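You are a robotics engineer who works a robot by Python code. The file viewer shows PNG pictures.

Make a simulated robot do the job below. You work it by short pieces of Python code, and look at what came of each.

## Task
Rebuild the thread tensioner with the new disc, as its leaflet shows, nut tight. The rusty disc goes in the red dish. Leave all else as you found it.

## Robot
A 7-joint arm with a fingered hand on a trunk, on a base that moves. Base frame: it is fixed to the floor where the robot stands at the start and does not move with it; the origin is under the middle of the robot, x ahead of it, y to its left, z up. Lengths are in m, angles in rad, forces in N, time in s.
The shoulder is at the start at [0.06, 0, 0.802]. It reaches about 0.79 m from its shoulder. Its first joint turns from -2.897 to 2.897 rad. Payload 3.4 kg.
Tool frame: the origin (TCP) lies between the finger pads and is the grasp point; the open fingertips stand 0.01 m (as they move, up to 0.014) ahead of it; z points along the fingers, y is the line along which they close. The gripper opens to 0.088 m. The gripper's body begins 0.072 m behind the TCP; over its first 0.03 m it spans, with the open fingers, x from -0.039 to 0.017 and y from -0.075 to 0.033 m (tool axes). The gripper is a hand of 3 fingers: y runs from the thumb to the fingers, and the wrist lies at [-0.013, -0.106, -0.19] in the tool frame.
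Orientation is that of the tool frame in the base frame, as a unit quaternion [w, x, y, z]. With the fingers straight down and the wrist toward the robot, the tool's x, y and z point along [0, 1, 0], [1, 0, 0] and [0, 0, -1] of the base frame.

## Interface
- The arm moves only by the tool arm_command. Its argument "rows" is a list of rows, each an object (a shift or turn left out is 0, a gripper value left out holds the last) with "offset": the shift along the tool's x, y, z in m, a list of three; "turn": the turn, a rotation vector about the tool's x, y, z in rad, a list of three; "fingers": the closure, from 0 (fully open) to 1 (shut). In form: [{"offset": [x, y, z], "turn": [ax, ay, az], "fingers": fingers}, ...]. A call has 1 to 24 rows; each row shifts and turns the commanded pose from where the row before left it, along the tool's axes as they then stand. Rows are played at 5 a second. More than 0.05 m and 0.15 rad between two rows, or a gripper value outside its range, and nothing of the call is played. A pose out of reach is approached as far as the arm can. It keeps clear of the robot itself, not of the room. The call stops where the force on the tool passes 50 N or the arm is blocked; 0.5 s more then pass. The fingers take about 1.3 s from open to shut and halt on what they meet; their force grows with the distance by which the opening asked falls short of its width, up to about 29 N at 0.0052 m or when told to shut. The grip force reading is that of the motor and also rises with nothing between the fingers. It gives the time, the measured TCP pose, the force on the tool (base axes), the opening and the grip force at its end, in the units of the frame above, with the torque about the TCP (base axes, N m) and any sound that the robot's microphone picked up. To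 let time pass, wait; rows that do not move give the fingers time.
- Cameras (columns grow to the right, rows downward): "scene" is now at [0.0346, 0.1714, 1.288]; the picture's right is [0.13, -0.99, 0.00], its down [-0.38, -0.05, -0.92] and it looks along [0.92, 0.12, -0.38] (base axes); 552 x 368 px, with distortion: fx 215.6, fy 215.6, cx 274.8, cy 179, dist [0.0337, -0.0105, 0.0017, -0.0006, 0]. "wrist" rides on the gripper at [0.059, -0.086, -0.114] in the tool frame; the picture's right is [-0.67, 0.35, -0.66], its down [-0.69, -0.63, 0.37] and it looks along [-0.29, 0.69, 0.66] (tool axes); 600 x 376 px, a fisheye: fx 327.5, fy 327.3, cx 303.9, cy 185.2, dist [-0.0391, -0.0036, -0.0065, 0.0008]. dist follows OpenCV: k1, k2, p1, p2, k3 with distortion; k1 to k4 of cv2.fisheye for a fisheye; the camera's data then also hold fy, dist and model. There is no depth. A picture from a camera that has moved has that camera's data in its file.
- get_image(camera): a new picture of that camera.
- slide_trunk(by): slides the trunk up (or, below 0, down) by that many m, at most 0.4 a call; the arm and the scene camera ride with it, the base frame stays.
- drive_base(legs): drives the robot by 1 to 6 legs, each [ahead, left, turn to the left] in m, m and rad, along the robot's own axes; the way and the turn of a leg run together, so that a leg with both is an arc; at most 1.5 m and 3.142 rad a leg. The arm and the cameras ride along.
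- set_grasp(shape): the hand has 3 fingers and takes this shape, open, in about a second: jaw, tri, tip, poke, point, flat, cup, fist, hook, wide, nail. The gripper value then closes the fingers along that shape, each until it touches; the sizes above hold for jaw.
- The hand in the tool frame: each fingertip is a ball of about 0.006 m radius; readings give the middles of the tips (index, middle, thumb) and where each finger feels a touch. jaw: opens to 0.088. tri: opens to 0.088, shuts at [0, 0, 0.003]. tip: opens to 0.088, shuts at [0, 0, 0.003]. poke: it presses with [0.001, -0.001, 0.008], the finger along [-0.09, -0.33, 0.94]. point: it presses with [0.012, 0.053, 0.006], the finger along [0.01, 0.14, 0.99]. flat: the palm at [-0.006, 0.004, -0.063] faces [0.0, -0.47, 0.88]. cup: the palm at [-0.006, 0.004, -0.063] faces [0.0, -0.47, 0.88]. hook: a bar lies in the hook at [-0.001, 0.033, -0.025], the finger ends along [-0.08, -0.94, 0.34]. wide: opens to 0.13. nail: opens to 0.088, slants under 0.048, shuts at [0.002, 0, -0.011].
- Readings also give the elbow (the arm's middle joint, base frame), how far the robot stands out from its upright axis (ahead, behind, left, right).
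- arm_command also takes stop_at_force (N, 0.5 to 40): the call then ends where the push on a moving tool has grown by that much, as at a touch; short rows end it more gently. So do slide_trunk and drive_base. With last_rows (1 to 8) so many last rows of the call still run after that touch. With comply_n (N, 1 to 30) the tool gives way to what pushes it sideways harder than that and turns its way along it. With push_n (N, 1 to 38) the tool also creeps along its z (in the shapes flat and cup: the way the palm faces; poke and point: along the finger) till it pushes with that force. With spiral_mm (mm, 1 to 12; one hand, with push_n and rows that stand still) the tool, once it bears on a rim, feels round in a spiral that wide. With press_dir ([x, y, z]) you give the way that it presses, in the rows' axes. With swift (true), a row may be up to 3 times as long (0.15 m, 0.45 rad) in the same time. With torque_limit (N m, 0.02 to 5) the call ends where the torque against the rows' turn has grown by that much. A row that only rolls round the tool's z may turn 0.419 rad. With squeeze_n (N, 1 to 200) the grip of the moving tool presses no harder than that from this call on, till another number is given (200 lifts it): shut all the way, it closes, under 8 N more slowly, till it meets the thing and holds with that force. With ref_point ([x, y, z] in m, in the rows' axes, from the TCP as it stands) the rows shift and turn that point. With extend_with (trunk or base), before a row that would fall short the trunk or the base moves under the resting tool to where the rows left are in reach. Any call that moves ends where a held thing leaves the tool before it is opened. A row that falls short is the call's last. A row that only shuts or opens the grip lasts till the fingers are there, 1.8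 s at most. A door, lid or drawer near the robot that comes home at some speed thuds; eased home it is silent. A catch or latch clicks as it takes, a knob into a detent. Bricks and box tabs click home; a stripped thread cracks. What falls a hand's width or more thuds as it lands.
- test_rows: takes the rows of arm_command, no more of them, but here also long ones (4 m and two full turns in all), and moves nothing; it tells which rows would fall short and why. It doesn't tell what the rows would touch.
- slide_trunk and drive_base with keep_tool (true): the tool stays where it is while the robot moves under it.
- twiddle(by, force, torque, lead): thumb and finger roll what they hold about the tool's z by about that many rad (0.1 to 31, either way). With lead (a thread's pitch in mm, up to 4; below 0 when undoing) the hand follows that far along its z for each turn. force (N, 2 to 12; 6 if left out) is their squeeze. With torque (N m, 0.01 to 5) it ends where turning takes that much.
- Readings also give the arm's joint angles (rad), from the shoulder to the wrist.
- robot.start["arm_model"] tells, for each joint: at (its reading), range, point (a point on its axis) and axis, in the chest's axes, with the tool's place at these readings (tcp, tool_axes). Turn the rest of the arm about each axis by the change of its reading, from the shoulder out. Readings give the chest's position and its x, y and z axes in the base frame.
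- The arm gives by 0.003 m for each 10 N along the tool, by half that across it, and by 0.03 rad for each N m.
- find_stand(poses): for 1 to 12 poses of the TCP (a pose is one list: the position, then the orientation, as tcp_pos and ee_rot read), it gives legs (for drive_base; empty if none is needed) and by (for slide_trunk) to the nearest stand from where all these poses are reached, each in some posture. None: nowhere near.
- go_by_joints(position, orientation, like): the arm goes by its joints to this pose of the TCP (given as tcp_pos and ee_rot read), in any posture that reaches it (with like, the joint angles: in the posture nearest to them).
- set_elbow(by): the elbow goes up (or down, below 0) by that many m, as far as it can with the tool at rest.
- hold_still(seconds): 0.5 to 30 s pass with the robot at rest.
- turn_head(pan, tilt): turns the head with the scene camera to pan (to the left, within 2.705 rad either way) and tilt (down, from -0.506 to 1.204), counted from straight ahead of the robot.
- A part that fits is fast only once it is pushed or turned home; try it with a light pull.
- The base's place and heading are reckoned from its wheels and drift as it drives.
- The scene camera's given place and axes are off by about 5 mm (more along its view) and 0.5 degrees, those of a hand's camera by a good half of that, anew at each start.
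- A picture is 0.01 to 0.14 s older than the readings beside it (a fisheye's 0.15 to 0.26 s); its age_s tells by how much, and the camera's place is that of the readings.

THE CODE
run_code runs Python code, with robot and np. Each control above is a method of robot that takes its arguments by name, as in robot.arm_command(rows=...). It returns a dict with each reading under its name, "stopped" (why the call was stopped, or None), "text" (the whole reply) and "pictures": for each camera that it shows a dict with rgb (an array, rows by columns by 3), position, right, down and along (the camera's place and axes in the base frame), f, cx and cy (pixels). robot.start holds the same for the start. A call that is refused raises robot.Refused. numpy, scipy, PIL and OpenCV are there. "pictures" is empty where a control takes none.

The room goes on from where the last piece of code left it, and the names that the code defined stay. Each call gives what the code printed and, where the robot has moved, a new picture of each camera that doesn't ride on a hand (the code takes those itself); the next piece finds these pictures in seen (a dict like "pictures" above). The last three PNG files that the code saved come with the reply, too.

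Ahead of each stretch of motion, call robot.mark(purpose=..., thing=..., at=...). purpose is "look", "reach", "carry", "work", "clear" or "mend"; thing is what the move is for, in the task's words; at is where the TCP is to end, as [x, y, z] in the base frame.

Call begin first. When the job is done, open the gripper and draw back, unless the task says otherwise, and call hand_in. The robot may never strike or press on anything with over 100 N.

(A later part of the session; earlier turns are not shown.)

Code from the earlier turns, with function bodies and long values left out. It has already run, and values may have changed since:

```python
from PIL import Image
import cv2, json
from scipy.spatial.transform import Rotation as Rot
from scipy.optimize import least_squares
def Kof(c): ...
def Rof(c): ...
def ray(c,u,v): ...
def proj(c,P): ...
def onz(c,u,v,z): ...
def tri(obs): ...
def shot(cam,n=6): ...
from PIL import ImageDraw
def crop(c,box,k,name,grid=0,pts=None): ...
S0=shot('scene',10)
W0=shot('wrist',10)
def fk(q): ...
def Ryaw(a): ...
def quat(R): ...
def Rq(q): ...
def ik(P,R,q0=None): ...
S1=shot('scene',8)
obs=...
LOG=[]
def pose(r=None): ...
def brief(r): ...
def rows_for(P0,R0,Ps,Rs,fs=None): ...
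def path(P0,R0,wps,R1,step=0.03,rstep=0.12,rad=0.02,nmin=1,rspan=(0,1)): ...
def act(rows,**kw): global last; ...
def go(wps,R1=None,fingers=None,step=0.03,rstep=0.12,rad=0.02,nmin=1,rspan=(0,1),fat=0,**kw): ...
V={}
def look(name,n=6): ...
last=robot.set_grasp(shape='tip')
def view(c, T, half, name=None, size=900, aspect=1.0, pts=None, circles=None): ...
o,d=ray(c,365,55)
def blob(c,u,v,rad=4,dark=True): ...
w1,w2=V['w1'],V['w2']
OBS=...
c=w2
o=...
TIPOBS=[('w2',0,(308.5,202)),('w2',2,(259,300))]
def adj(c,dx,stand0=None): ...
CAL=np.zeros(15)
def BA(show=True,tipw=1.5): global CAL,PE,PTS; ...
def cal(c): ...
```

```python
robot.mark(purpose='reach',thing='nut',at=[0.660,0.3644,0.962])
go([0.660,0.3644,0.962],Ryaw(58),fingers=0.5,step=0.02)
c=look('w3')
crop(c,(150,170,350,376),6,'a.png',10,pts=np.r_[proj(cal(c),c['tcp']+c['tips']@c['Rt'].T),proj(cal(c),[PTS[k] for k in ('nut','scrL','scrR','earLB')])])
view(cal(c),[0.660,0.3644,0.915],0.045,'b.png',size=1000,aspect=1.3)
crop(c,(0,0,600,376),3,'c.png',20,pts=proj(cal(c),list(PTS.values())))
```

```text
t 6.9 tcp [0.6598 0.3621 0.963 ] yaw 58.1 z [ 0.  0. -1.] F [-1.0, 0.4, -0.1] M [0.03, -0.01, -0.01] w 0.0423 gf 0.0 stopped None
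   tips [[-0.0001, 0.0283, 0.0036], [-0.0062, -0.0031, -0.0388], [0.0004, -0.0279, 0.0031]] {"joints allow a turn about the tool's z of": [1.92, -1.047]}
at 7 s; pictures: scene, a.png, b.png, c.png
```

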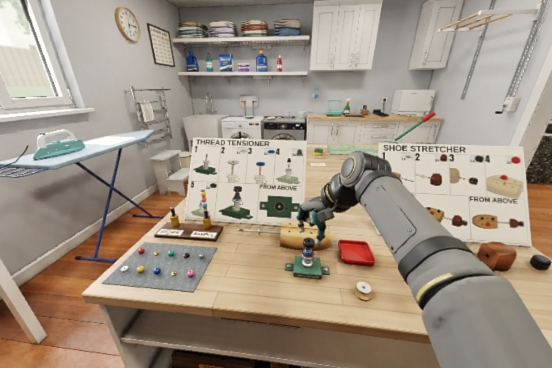

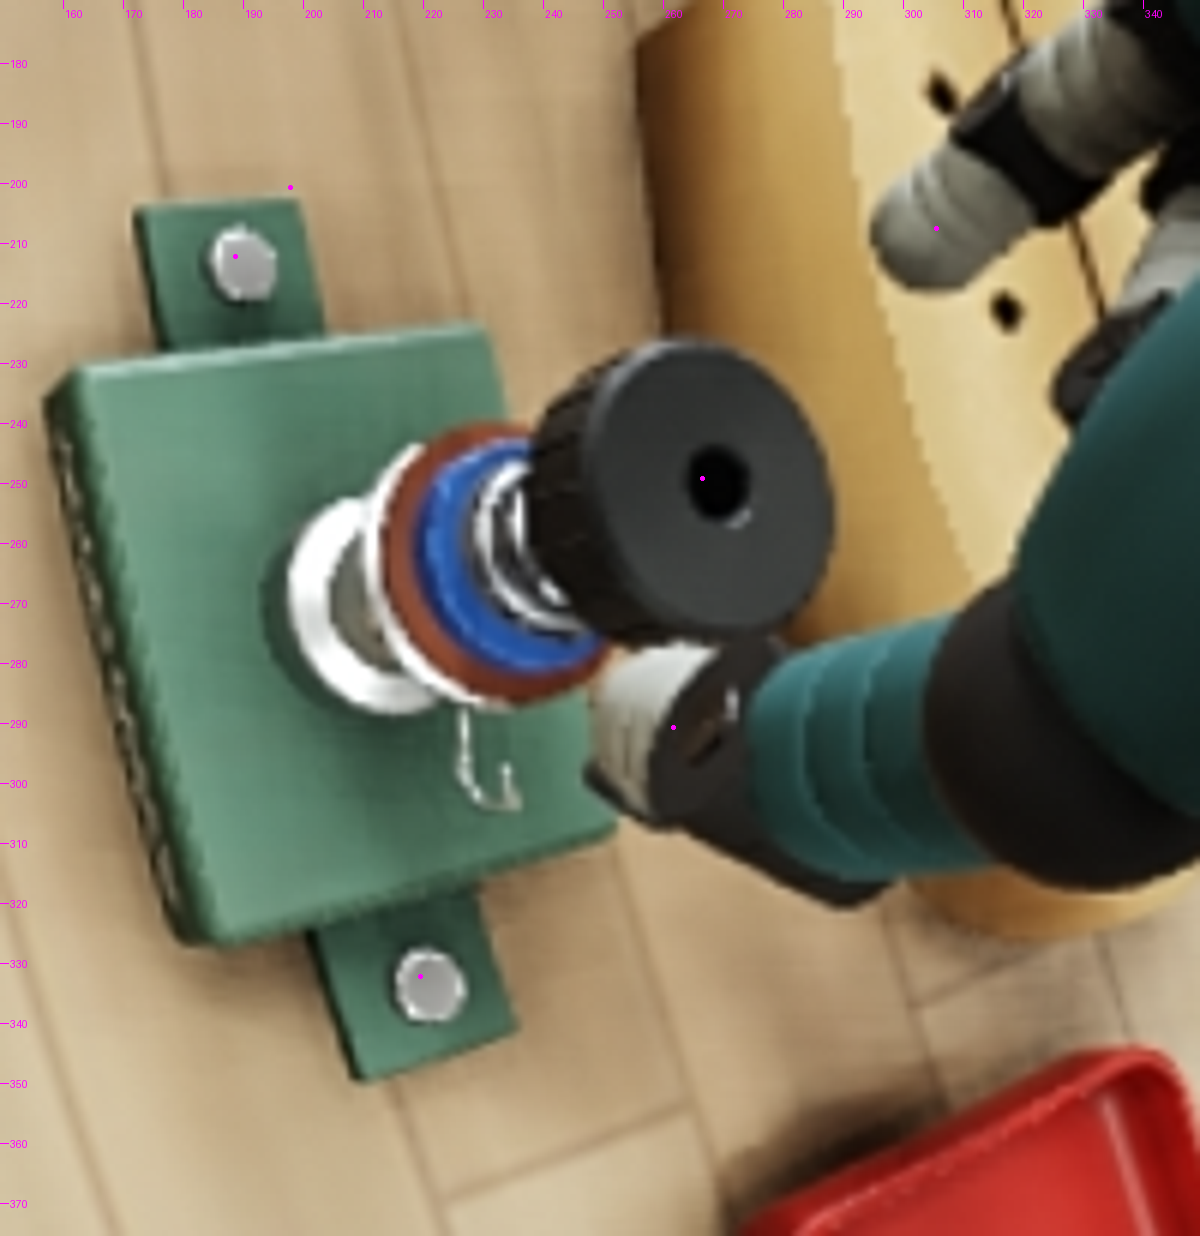

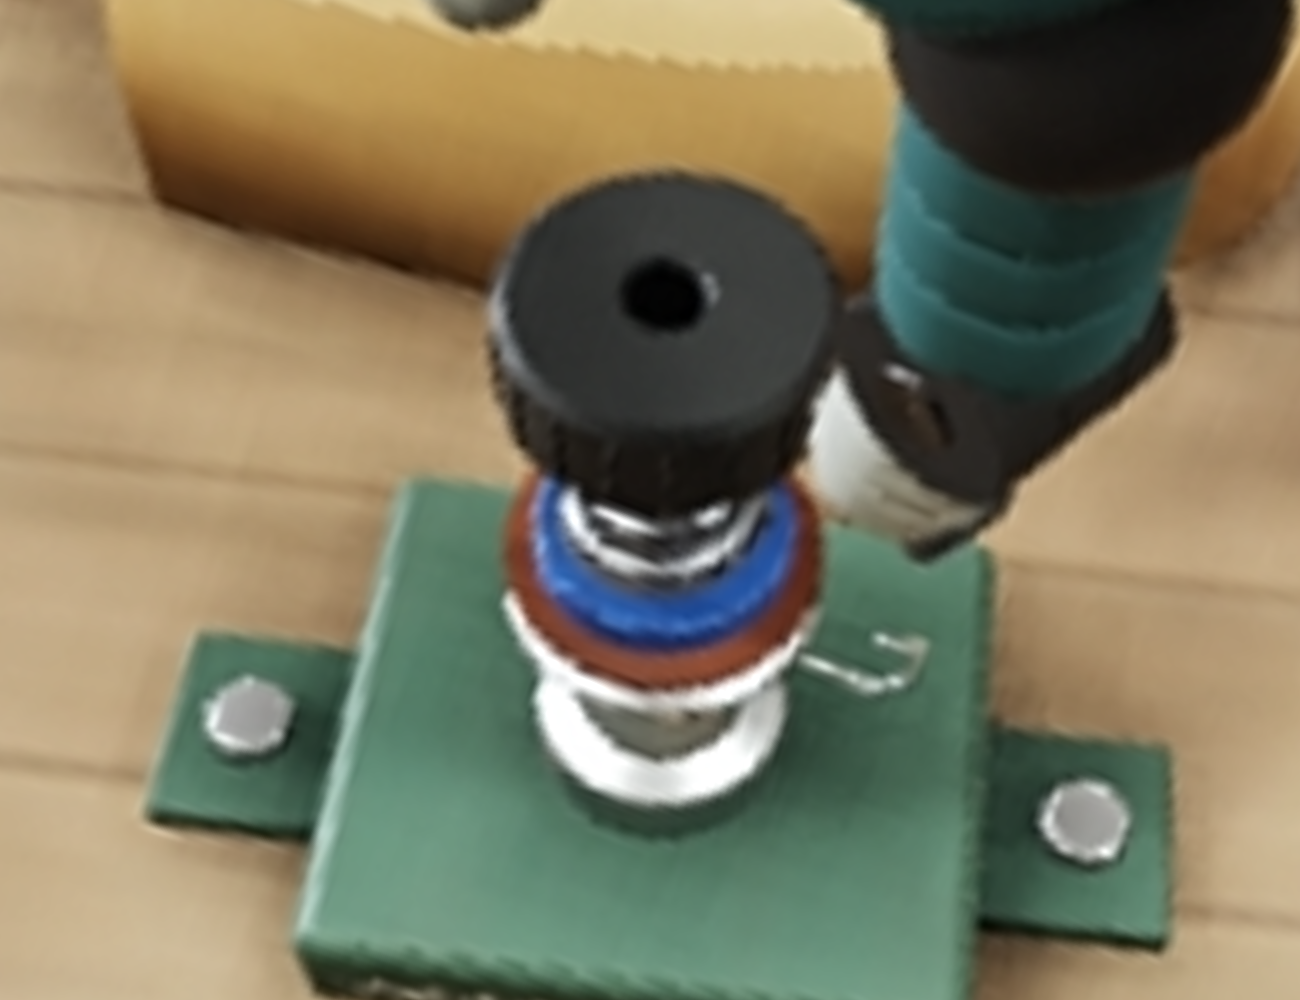

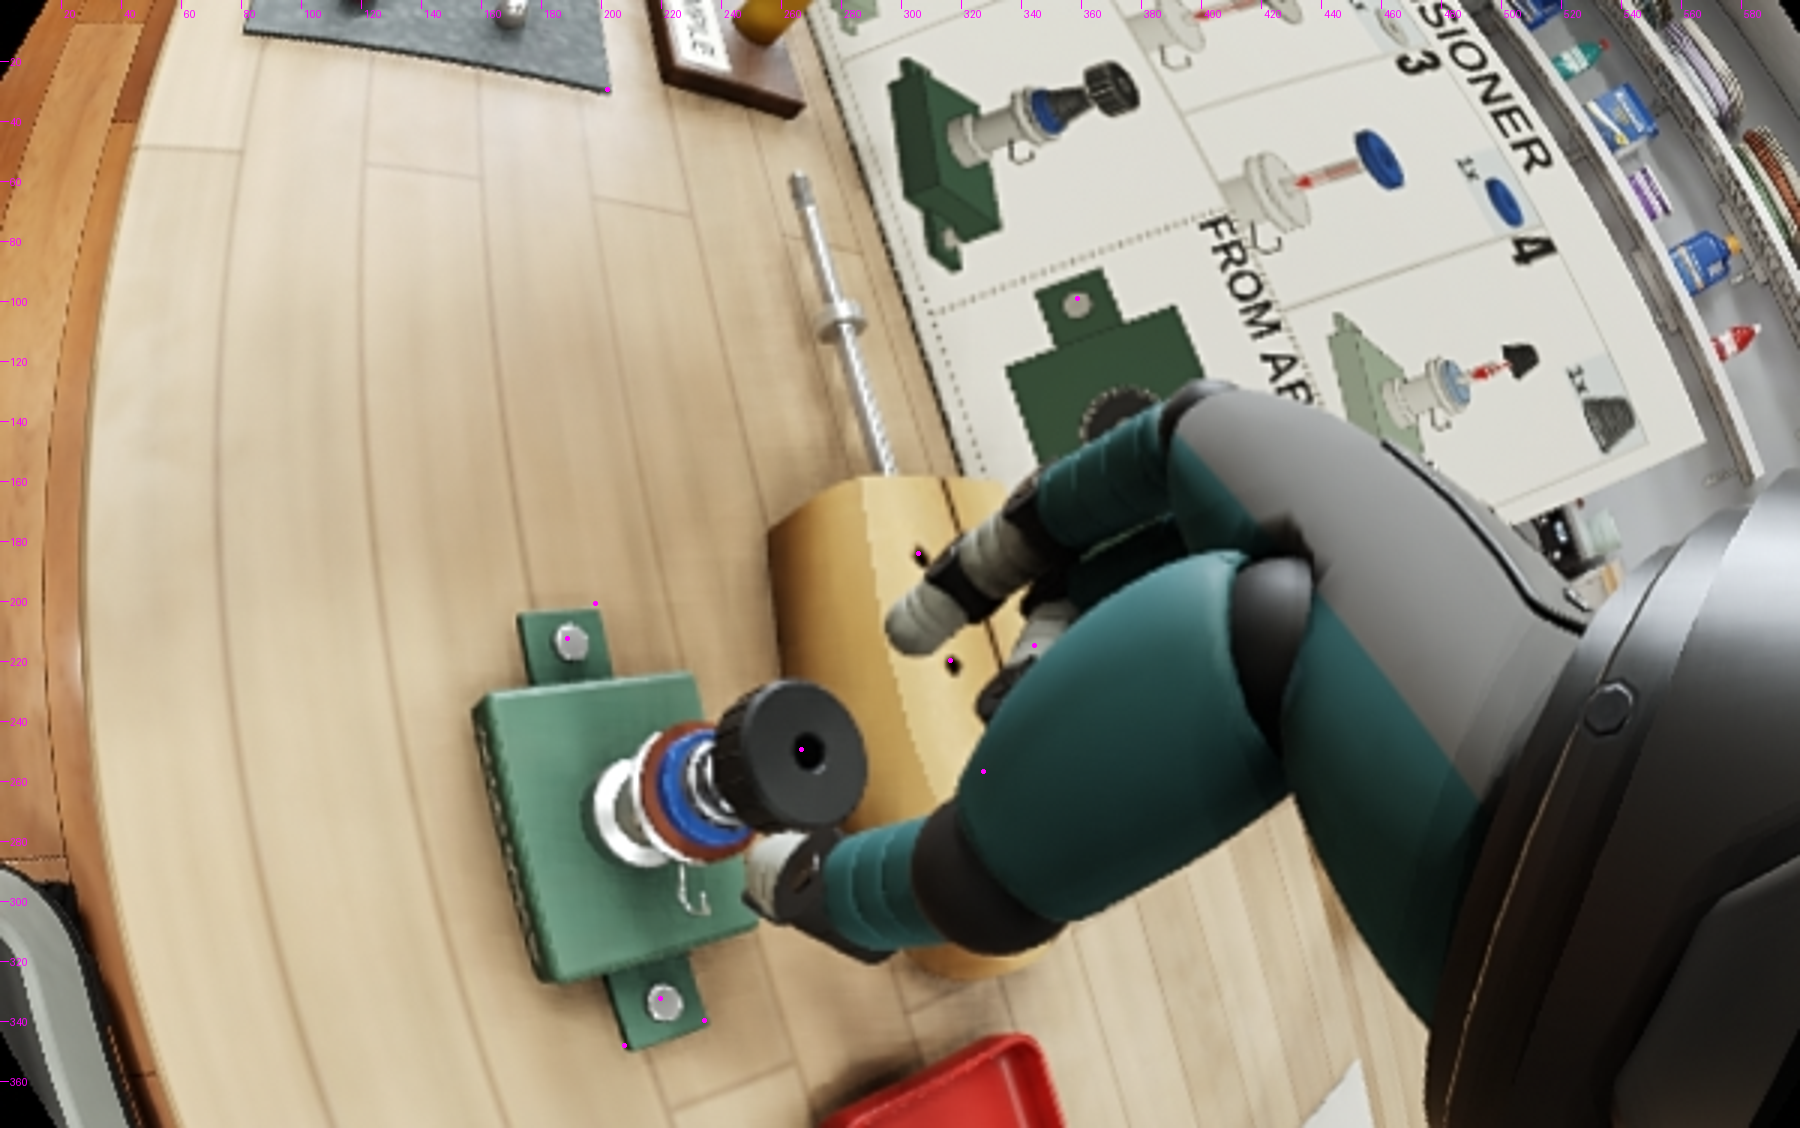

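```python
w3=V['w3']
for k,uv in {'scrL':(190.1,213.4),'scrR':(221.2,333.6),'nut':(269.5,250.6),'earRF':(209.3,349.8),'earRB':(236,341),'earLB':(199.2,202.4),'h1':blob(w3,306,185),'h2':blob(w3,317,221.3),'lfscr':blob(w3,358.5,101,6,False),'mat':(203,30.7)}.items(): OBS[k]['w3']=uv
TIPOBS+= [('w3',0,(305.3,207.3))]
BA()
for n in ('w0','w1','w2','w3'):
    c=V[n];print(n,c['Rt'].T@(c['position']-c['tcp']),Rot.from_matrix((c['Rt'].T@Rof(c))@(w1['Rt'].T@Rof(w1)).T).as_rotvec(),PE[n])
N=PTS['nut'];ax=N[:2]
circ=[([*ax,N[2]],0.0125),([*ax,N[2]-0.014],0.013),([*ax,0.902],0.014),([*ax,0.908],0.011)]
view(cal('w3'),[*ax,0.915],0.035,'a.png',size=1000,circles=circ)
view(cal('w0'),[*ax,0.905],0.05,'b.png',size=1000,circles=circ)
view(cal('s1'),[*ax,0.905],0.05,'c.png',size=1000,circles=circ)
```

```text
cost 33.37547399724194 173
wrist [-0.0014  0.0009 -0.005   0.0014  0.0062 -0.0013] [0.0006 0.0008 0.0014 0.003  0.003  0.0029]
scene [ 0.0012  0.0011  0.008  -0.004   0.0024  0.0007] base [ 0.0012 -0.0008  0.0068]
scrL [0.6474 0.4091 0.8589] [0.001  0.0009 0.0021] {'w1': 0.0, 'w2': 0.1, 's0': 1.5, 'w0': 0.5, 's1': 0.2, 'w3': 0.2}
scrR [0.6752 0.3195 0.8591] [0.0013 0.0007 0.0024] {'w1': 0.3, 'w2': 0.2, 's0': 0.4, 'w0': 0.2, 's1': 0.2, 'w3': 0.0}
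nut [0.6611 0.3639 0.9432] [0.0011 0.0006 0.0017] {'w1': 0.4, 'w2': 0.3, 's0': 0.2, 'w0': 0.1, 's1': 0.3, 'w3': 0.5}
earRF [0.6667 0.3067 0.8555] [0.0013 0.0007 0.0024] {'w1': 0.3, 'w2': 0.4, 's0': 0.4, 'w0': 0.3, 's1': 0.1, 'w3': 0.1}
earRB [0.687  0.3139 0.8602] [0.0022 0.0008 0.0041] {'w1': 0.5, 'w2': 0.4, 'w3': 0.0}
earLB [0.6558 0.4216 0.8556] [0.0012 0.001  0.0025] {'w1': 0.1, 'w2': 0.1, 'w3': 0.0}
h1 [0.7335 0.4406 0.8991] [0.0016 0.0012 0.0021] {'w1': 0.3, 'w2': 0.2, 's1': 0.1, 'w3': 0.1}
h2 [0.7427 0.4101 0.8991] [0.0018 0.001  0.0022] {'w1': 0.3, 'w2': 0.2, 's1': 0.2, 'w3': 0.1}
h3 [0.7524 0.3798 0.8992] [0.002  0.0009 0.0023] {'w1': 0.2, 'w2': 0.3, 's1': 0.2, 'w0': 0.2}
h5 [0.7785 0.4217 0.8999] [0.003  0.0013 0.0033] {'w1': 0.3, 'w2': 0.3}
lfscr [0.8135 0.5684 0.9138] [0.0025 0.0022 0.0024] {'w1': 0.6, 'w2': 0.4, 's1': 0.1, 's0': 0.5, 'w3': 0.3}
mat [0.6304 0.6243 0.8558] [0.0014 0.0021 0.0022] {'w1': 0.1, 'w2': 0.1, 's1': 0.2, 's0': 0.3, 'w3': 0.1}
disc [0.6431 0.2293 0.8754] [0.0015 0.001  0.0025] {'s0': 0.3, 'w0': 0.1, 's1': 0.2, 'w1': 0.1}
w0 [ 0.0584 -0.0876 -0.1141] [ 0.0001 -0.003   0.0012] [ 0.     -0.0001 -0.0001  0.0008 -0.0002  0.    ]
w1 [ 0.0589 -0.0856 -0.1162] [0. 0. 0.] [-0.0001 -0.0002  0.0002  0.0011 -0.0007 -0.0012]
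w2 [ 0.0594 -0.0855 -0.1159] [0.0011 0.0006 0.0004] [ 0.0002  0.0002 -0.0001 -0.004   0.0017  0.0009]
w3 [ 0.0582 -0.0837 -0.1156] [ 0.0054  0.0016 -0.0017] [-0.0003 -0.0001 -0.0001  0.0008 -0.0004  0.0001]
at 7 s; pictures: a.png, b.png, c.png
```

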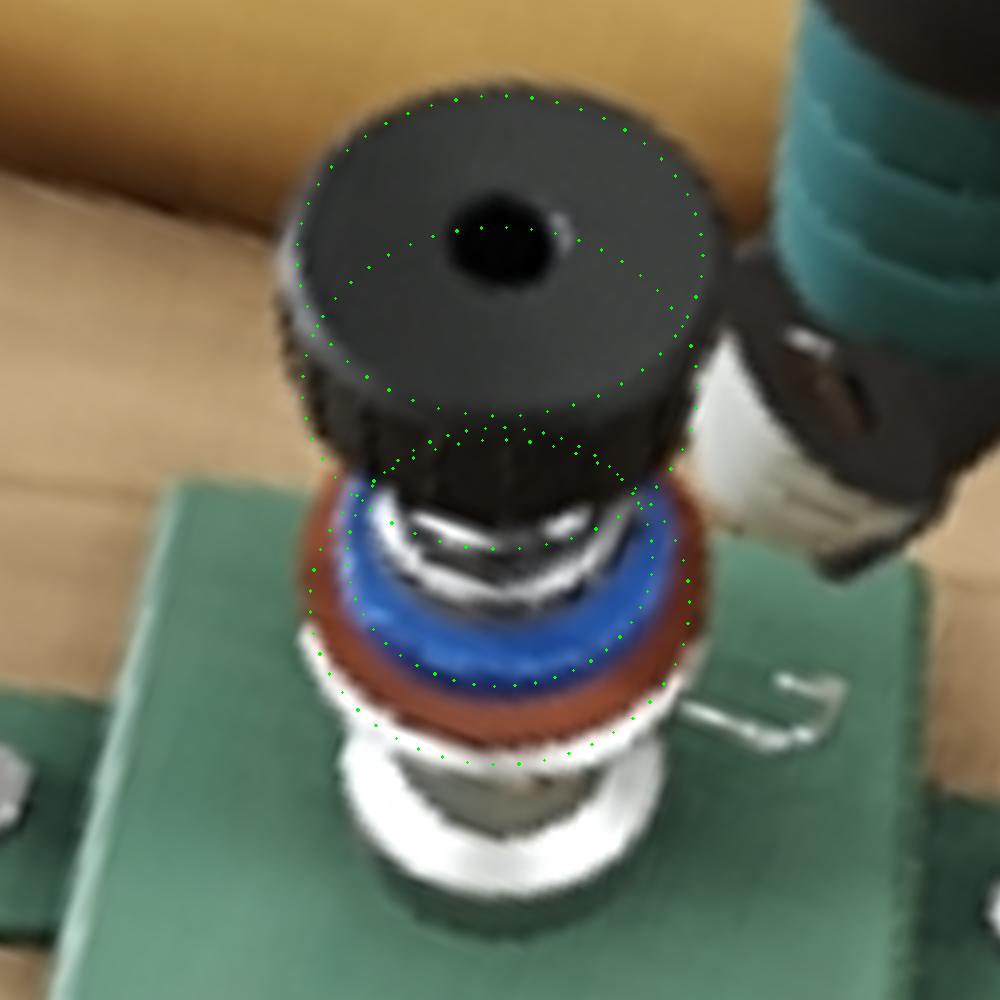

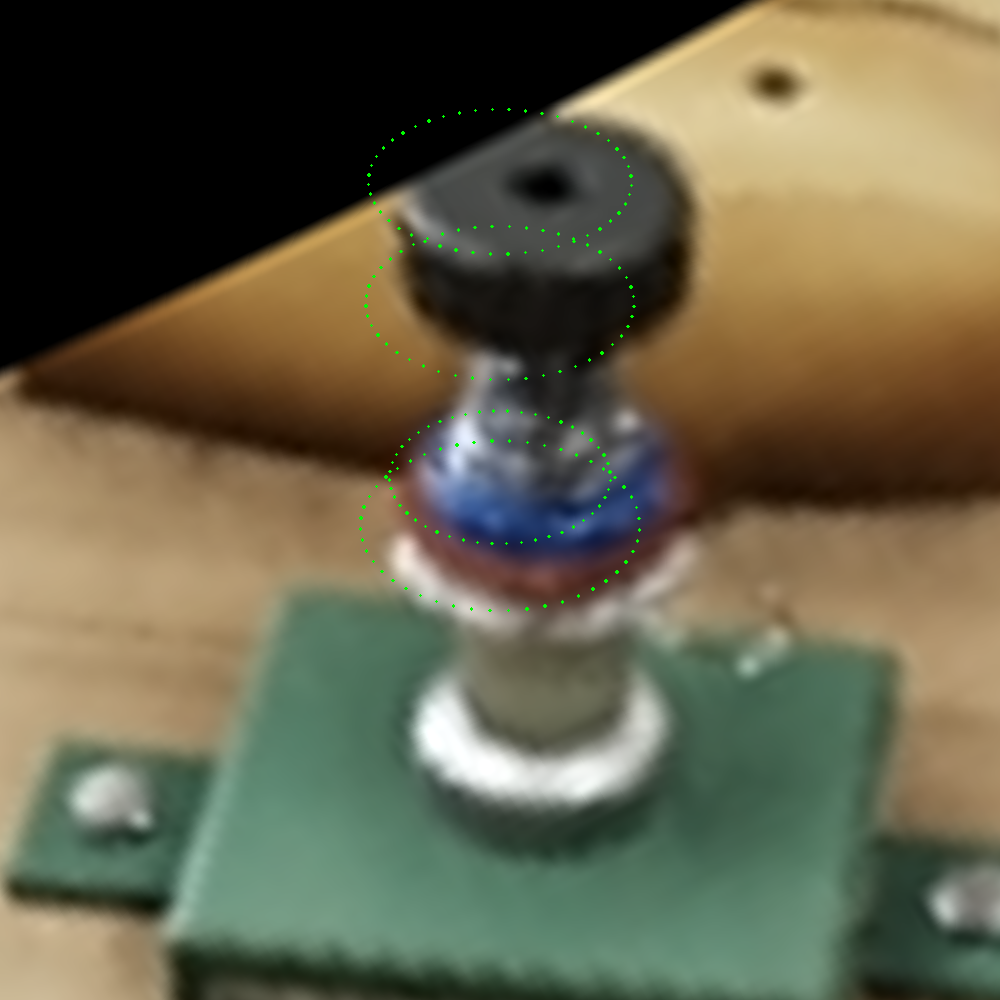

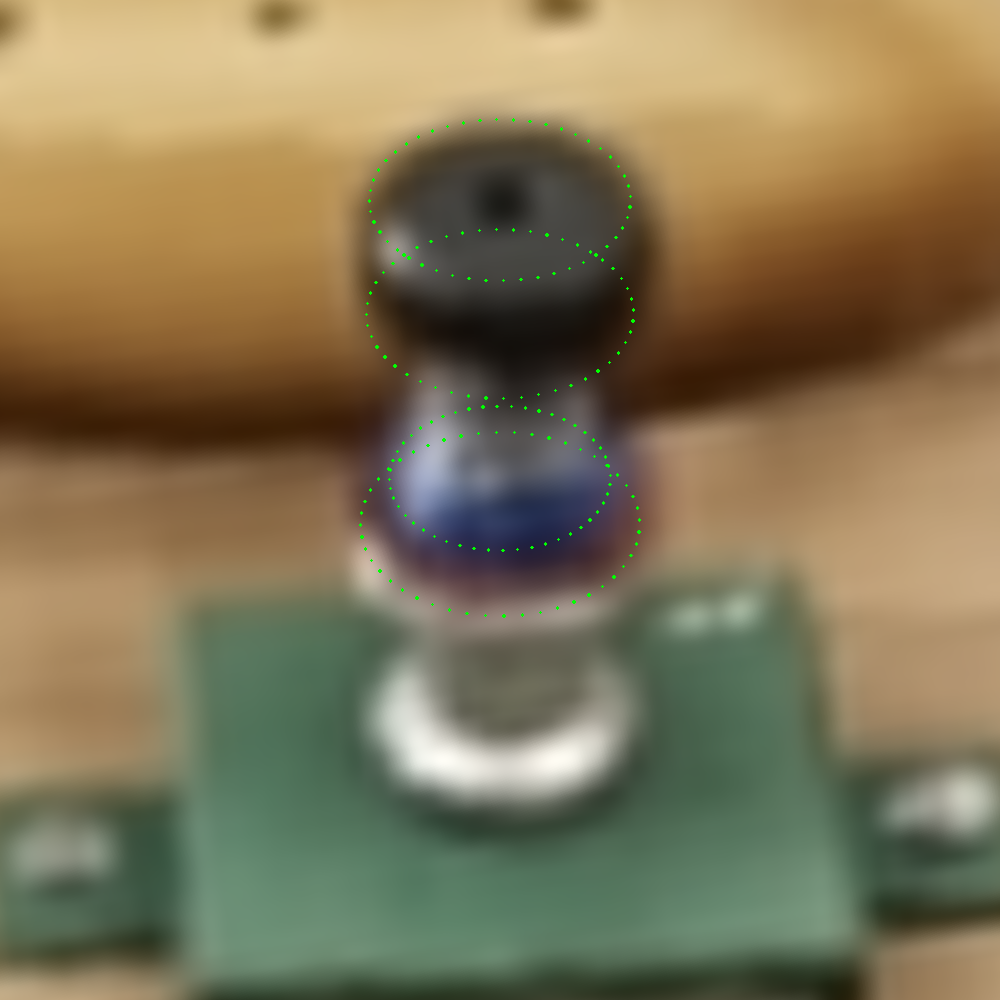

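```python
def integrate(P,R,rows):
    for row in rows:
        P=P+R@np.array(row.get('offset',[0,0,0]));R=R@Rot.from_rotvec(row.get('turn',[0,0,0])).as_matrix()
    return P,R
off=np.mean([V[n]['Rt'].T@(V[n]['position']-V[n]['tcp']) for n in ('w0','w1','w2','w3')],0)
Rrel=Rot.from_matrix(np.array([V[n]['Rt'].T@Rof(V[n]) for n in ('w0','w1','w2','w3')])).mean().as_matrix()
print(off,Rrel.T)
def campose(c):
    R=Rof(c)@Rrel.T;R=Rot.from_matrix(R).as_matrix();return np.array(c['position'])-R@off,R
P,R=campose(w1);print('w1',P,R[:,2],w1['tcp'])
for n,l in zip(('w2','w3'),LOG):
    P,R=integrate(P,R,l[0]);p,rr=campose(V[n]);print(n,'cmd',P,R[:,2],'cam',p,rr[:,2],'read',V[n]['tcp'],V[n]['Rt'][:,2])
for i in range(3):
    x=robot.get_image(camera='wrist');print(x['pictures']['wrist']['position'],x['pictures']['wrist']['along'],x['text'][:300])
```

```text
[ 0.0587 -0.0856 -0.1154] [[-0.67    0.3478 -0.6559]
 [-0.6851 -0.63    0.3657]
 [-0.286   0.6943  0.6604]]
w1 [0.6089 0.3424 1.0702] [ 0.0031 -0.0005 -1.    ] [0.6088 0.3422 1.0693]
w2 cmd [0.6551 0.3624 1.0212] [ 0.0027  0.0023 -1.    ] cam [0.6534 0.3646 1.0208] [ 0.0046  0.0037 -1.    ] read [0.654  0.3641 1.0204] [ 0.0049  0.0027 -1.    ]
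w3 cmd [0.661  0.3627 0.9627] [-0.0022 -0.0005 -1.    ] cam [0.6608 0.3634 0.9627] [-0.0035 -0.0022 -1.    ] read [0.6598 0.3621 0.963 ] [ 0.  0. -1.]
[0.5662 0.3218 1.0786] [ 0.6067  0.4378 -0.6634] taken
[0.5662 0.3218 1.0786] [ 0.6067  0.4378 -0.6634] taken
[0.5662 0.3218 1.0786] [ 0.6067  0.4378 -0.6634] taken
at 7 s; pictures: none, as the robot has not moved
```

```python
c2=shot('wrist',6)
print('shift vs w3',cv2.phaseCorrelate(w3['rgb'][190:360,140:250].mean(2),c2['rgb'][190:360,140:250].mean(2)))
CMD=[P,R]
def act(rows,**kw):
    global last
    r=robot.arm_command(rows=rows,**kw); last=r; LOG.append((rows,kw,{k:v for k,v in r.items() if k!='pictures'})); brief(r)
    if r['stopped'] is None and not any(k in kw for k in('push_n','comply_n')): CMD[:]=integrate(*CMD,rows)
    else: CMD[:]=pose(r); print(r['text'])
    return r
def go(wps,R1=None,fingers=None,step=0.03,rstep=0.12,rad=0.02,nmin=1,rspan=(0,1),fat=0,still=1,**kw):
    P0,R0=CMD; R1=R0 if R1 is None else R1
    if np.ndim(wps[0])==0: wps=[wps]
    Ps,Rs=path(P0,R0,wps,R1,step,rstep,rad,nmin,rspan)
    fs=[None]*len(Ps)
    if fingers is not None: fs[min(int(fat*len(Ps)),len(Ps)-1)]=fingers
    rows=rows_for(P0,R0,Ps,Rs,fs)
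    rows+= [{'offset':[0,0,0]}]*min(still,24-len(rows))
    return act(rows,**kw)
def look(name,n=5):
    c=shot('wrist',n); c['tcp'],c['Rt']=campose(c); c['read']=pose(); c['tips']=np.array(last['fingertips']); V[name]=c
    print(name,'cam tcp',c['tcp'],c['Rt'][:,2],'yaw %.1f'%np.degrees(np.arctan2(c['Rt'][1,1],c['Rt'][0,1])),'cmd',CMD[0]); return c
def tipsW(c): return c['tcp']+c['tips']@c['Rt'].T
AX=np.array([0.6611,0.3639])
robot.mark(purpose='reach',thing='nut',at=[*AX,0.9405])
go([AX[0]+0.0002,AX[1]-0.0004,0.9405],Ryaw(58),step=0.012)
c=look('w4')
view(cal(c),[*AX,0.928],0.035,'a.png',size=1000,aspect=1.3,circles=[([*AX,0.9432],0.0128),([*AX,0.9322],0.0135)],pts=tipsW(c))
```

```text
shift vs w3 ((0.012229843440870525, 0.005208263595392282), 0.997128181209264)
t 7.9 tcp [0.6621 0.3628 0.9402] yaw 58.1 z [ 0.  0. -1.] F [-0.5, 0.1, 0.2] M [0.0, 0.03, 0.03] w 0.0423 gf 0.1 stopped None
   tips [[-0.0001, 0.0283, 0.0036], [-0.0062, -0.0031, -0.0388], [0.0004, -0.0279, 0.0031]] {"joints allow a turn about the tool's z of": [1.92, -1.047]}
w4 cam tcp [0.6616 0.3631 0.9415] [-0.0038 -0.0002 -1.    ] yaw 58.0 cmd [0.6613 0.3635 0.9405]
at 8 s; pictures: scene, a.png
```

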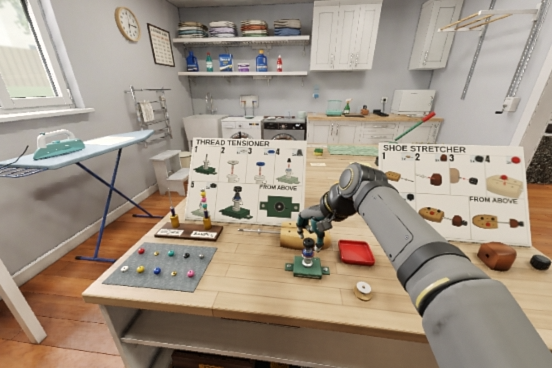

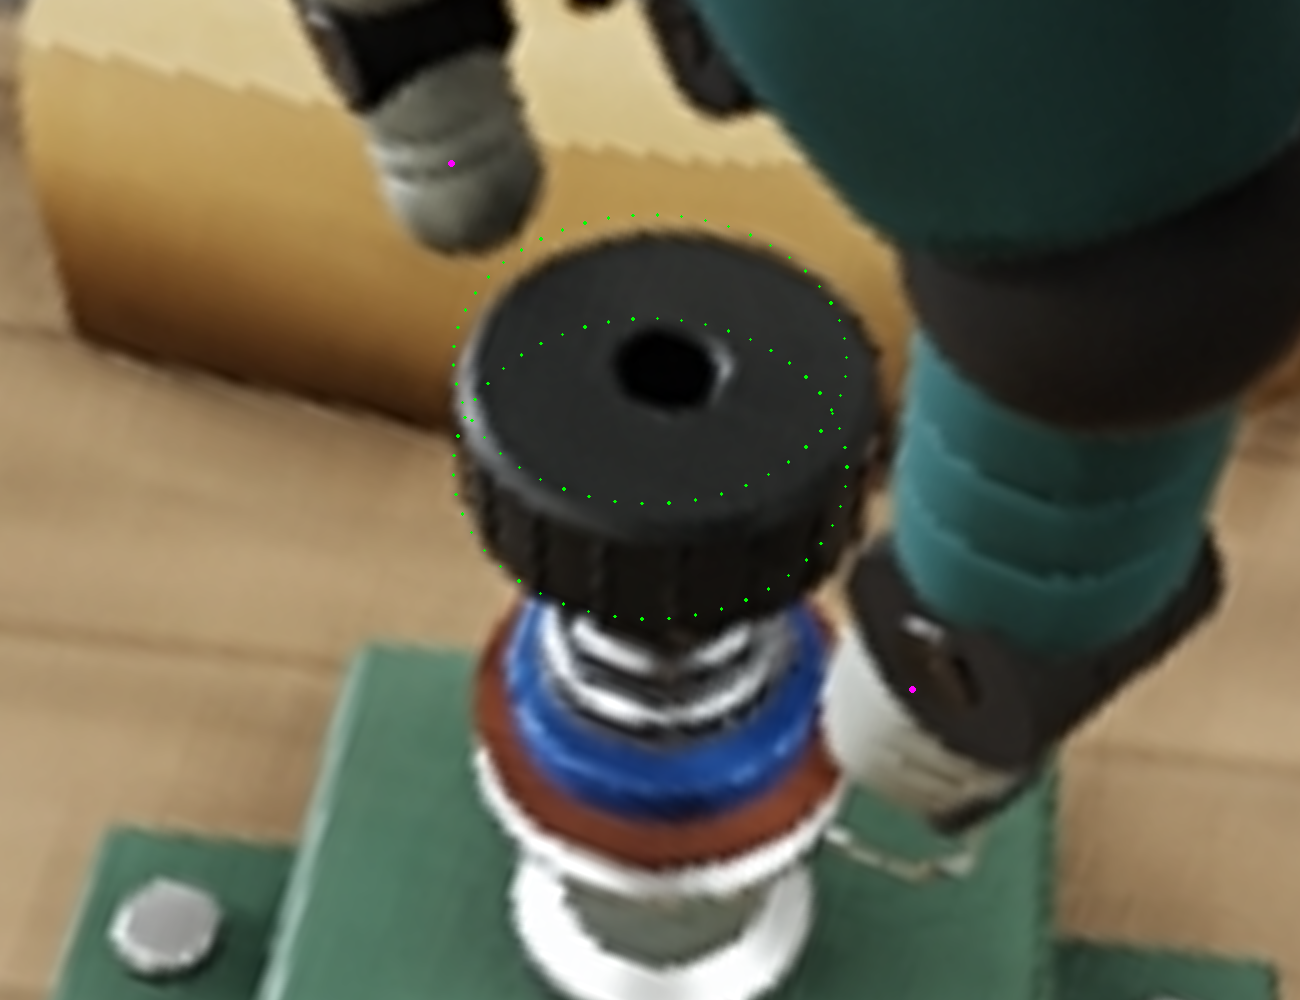

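```python
robot.mark(purpose='work',thing='nut',at=[*AX,0.9435])
r=robot.twiddle(by=-12.57,force=8,lead=-1.5);last=r;print(r['text'])
CMD[0]=CMD[0]+[0,0,0.003]
c=look('w5')
view(cal(c),[*AX,0.928],0.035,'a.png',size=1000,aspect=1.3,circles=[([*AX,0.9432],0.0128),([*AX,0.9322],0.0135)],pts=tipsW(c))
```

```text
clock: 72.2
tcp_pos: [0.6633, 0.3642, 0.9422]
ee_rot: [0.005, -0.065, 0.998, 0.0]
force: [0.3, 0.2, -0.4]
mean force: [-0.86, -0.14, -0.26]
moment: [-0.01, -0.02, -0.04]
gripper_width: 0.0299
grip_force: 0.0
shape: tip
fingertips: [[-0.0003, 0.021, 0.0029], [-0.0074, -0.003, -0.04], [0.0009, -0.0233, 0.003]]
joint angles: [-0.031, 0.332, 0.086, 1.042, 0.586, 1.56, -1.239]
elbow: [0.4133, 0.1442, 1.0361]
trunk travel left (down, up): [-0.275, 0.315]
robot x, y, heading: [0.2497, 0.0837, 0.296]
stands out: [0.523, 0.255, 0.279, 0.255]
chest position: [0.2468, 0.0875, 0.8017]
chest axes: [[0.9564, 0.2922, 0.0002], [-0.2922, 0.9564, -0.0006], [-0.0004, 0.0005, 1.0]]
head pan, tilt: [0.129, 0.393]
fingers rolled: -6.981
strokes: 6
w5 cam tcp [0.6633 0.3651 0.9403] [ 0.0095 -0.0007 -1.    ] yaw 97.5 cmd [0.6613 0.3635 0.9435]
at 72 s; pictures: scene, a.png
```

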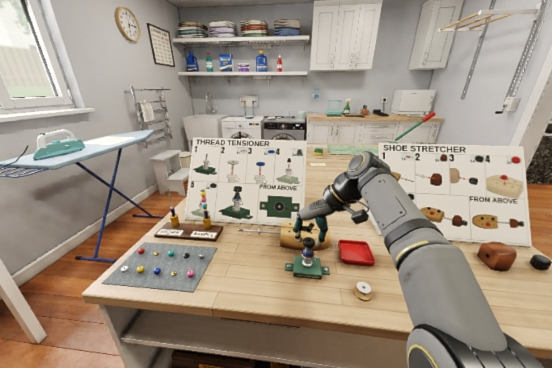

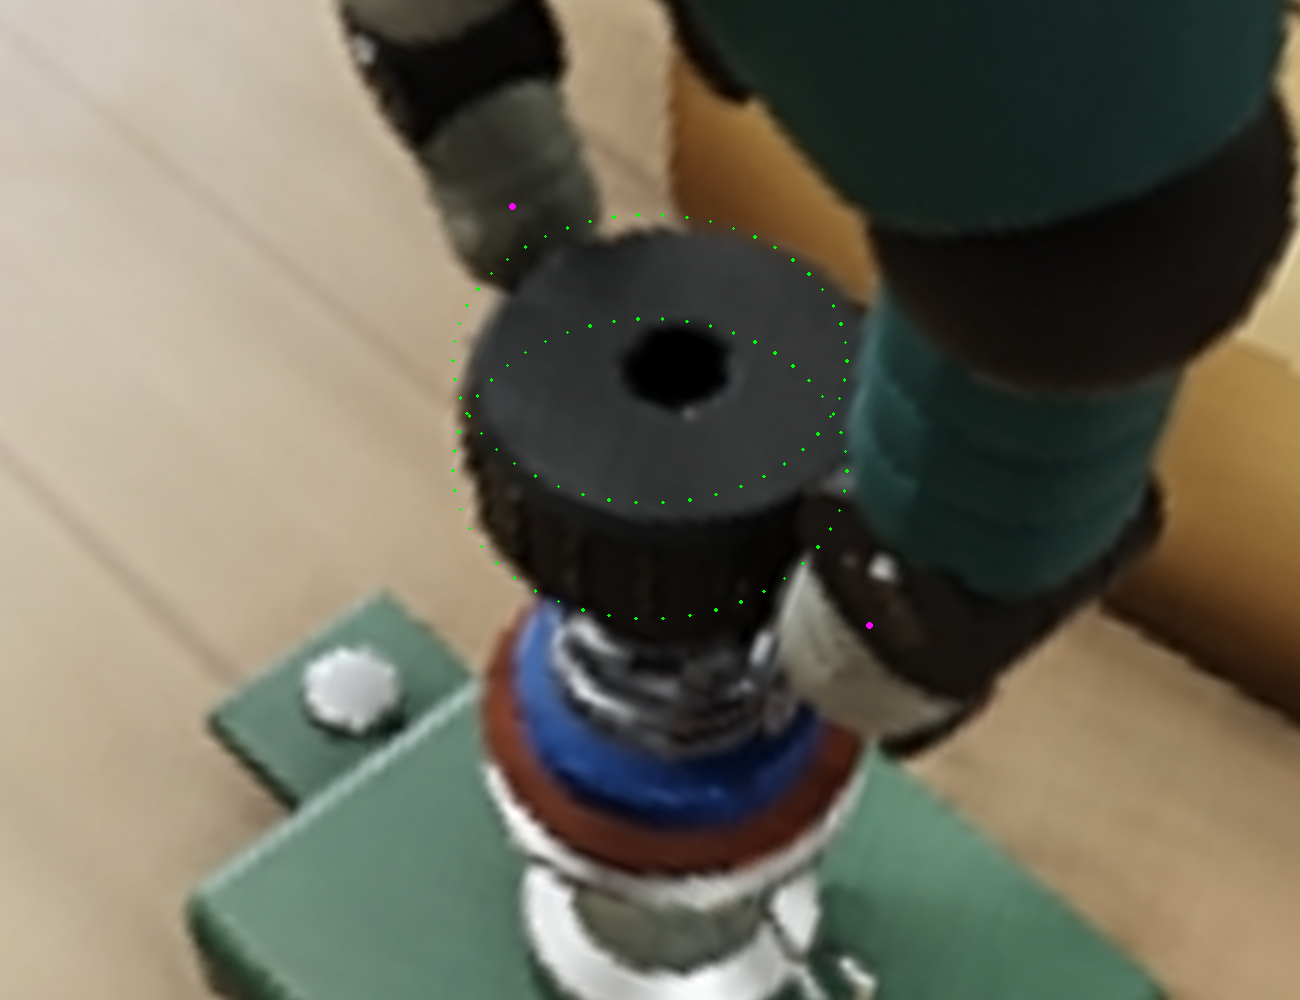

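```python
import time; print(r['stopped'], [k for k in r if k not in robot.start])
def gray(c):
    if 'g' not in c: c['g']=c['rgb'].astype(np.float32).mean(2)
    return c['g']
def patch(c,P,half,res,nrm=None):
    n=int(round(half/res));u,v=np.meshgrid(np.arange(-n,n+1)*res,np.arange(-n,n+1)*res)
    e1,e2=np.array([1.,0,0]),np.array([0,1.,0])
    if nrm is not None: e1=np.cross([0,0,1],nrm);e1/=np.linalg.norm(e1);e2=np.cross(nrm,e1)
    X=np.array(P)+u[...,None]*e1+v[...,None]*e2
    uv=proj(c,X.reshape(-1,3)).reshape(2*n+1,2*n+1,2).astype(np.float32)
    ok=(uv[...,0].min()>0)and(uv[...,0].max()<c['rgb'].shape[1]-1)and(uv[...,1].min()>0)and(uv[...,1].max()<c['rgb'].shape[0]-1)
    return cv2.remap(c['rgb'].astype(np.float32),uv[...,0],uv[...,1],cv2.INTER_CUBIC),ok,e1,e2
def track(ref,uv,z,c,half=0.006,srch=0.005,res=0.00025):
    P=onz(ref,*uv,z)
    T,ok1,e1,e2=patch(ref,P,half,res);I,ok2,_,_=patch(c,P,half+srch,res)
    if not(ok1 and ok2): return None,0
    m=cv2.matchTemplate(I,T,cv2.TM_CCOEFF_NORMED);_,sc,_,(x,y)=cv2.minMaxLoc(m)
    if not(0<x<m.shape[1]-1 and 0<y<m.shape[0]-1): return None,0
    dx=0.5*(m[y,x-1]-m[y,x+1])/(m[y,x-1]-2*m[y,x]+m[y,x+1]);dy=0.5*(m[y-1,x]-m[y+1,x])/(m[y-1,x]-2*m[y,x]+m[y+1,x])
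    k=(m.shape[0]-1)/2
    return tuple(proj(c,P+(x+dx-k)*res*e1+(y+dy-k)*res*e2)[0]),sc
FIX=['scrL','scrR','earRF','earRB','earLB','h1','h2','h3','h5','mat']
def addview(n,thr=0.85):
    out={}
    for k in FIX:
        rn='w3' if 'w3' in OBS[k] else 'w2' if 'w2' in OBS[k] else [m for m in OBS[k] if m[0]=='w'][0]
        if rn==n: continue
        uv,sc=track(cal(rn),OBS[k][rn],PTS[k][2],cal(n),half=0.012 if k=='mat' else 0.006,srch=0.008 if k=='mat' else 0.005)
        if uv is not None and sc>thr: OBS[k][n]=uv;out[k]=round(sc,2)
    print(n,out)
addview('w4');addview('w5')
crop(V['w4'],(0,0,600,376),3,'a.png',20,pts=[OBS[k]['w4'] for k in OBS if 'w4' in OBS[k]])
crop(V['w5'],(0,0,600,376),3,'b.png',20,pts=[OBS[k]['w5'] for k in OBS if 'w5' in OBS[k]])
```

```text
None ['mean force', 'fingers rolled', 'strokes']
w4 {'scrL': 0.97, 'scrR': 0.97, 'earRF': 0.99, 'earRB': 0.98, 'earLB': 0.99, 'mat': 0.98}
w5 {'scrL': 0.94, 'scrR': 0.94, 'earRF': 0.96, 'earRB': 0.98, 'earLB': 0.98, 'h3': 0.99, 'mat': 0.97}
at 72 s; pictures: a.png, b.png
```

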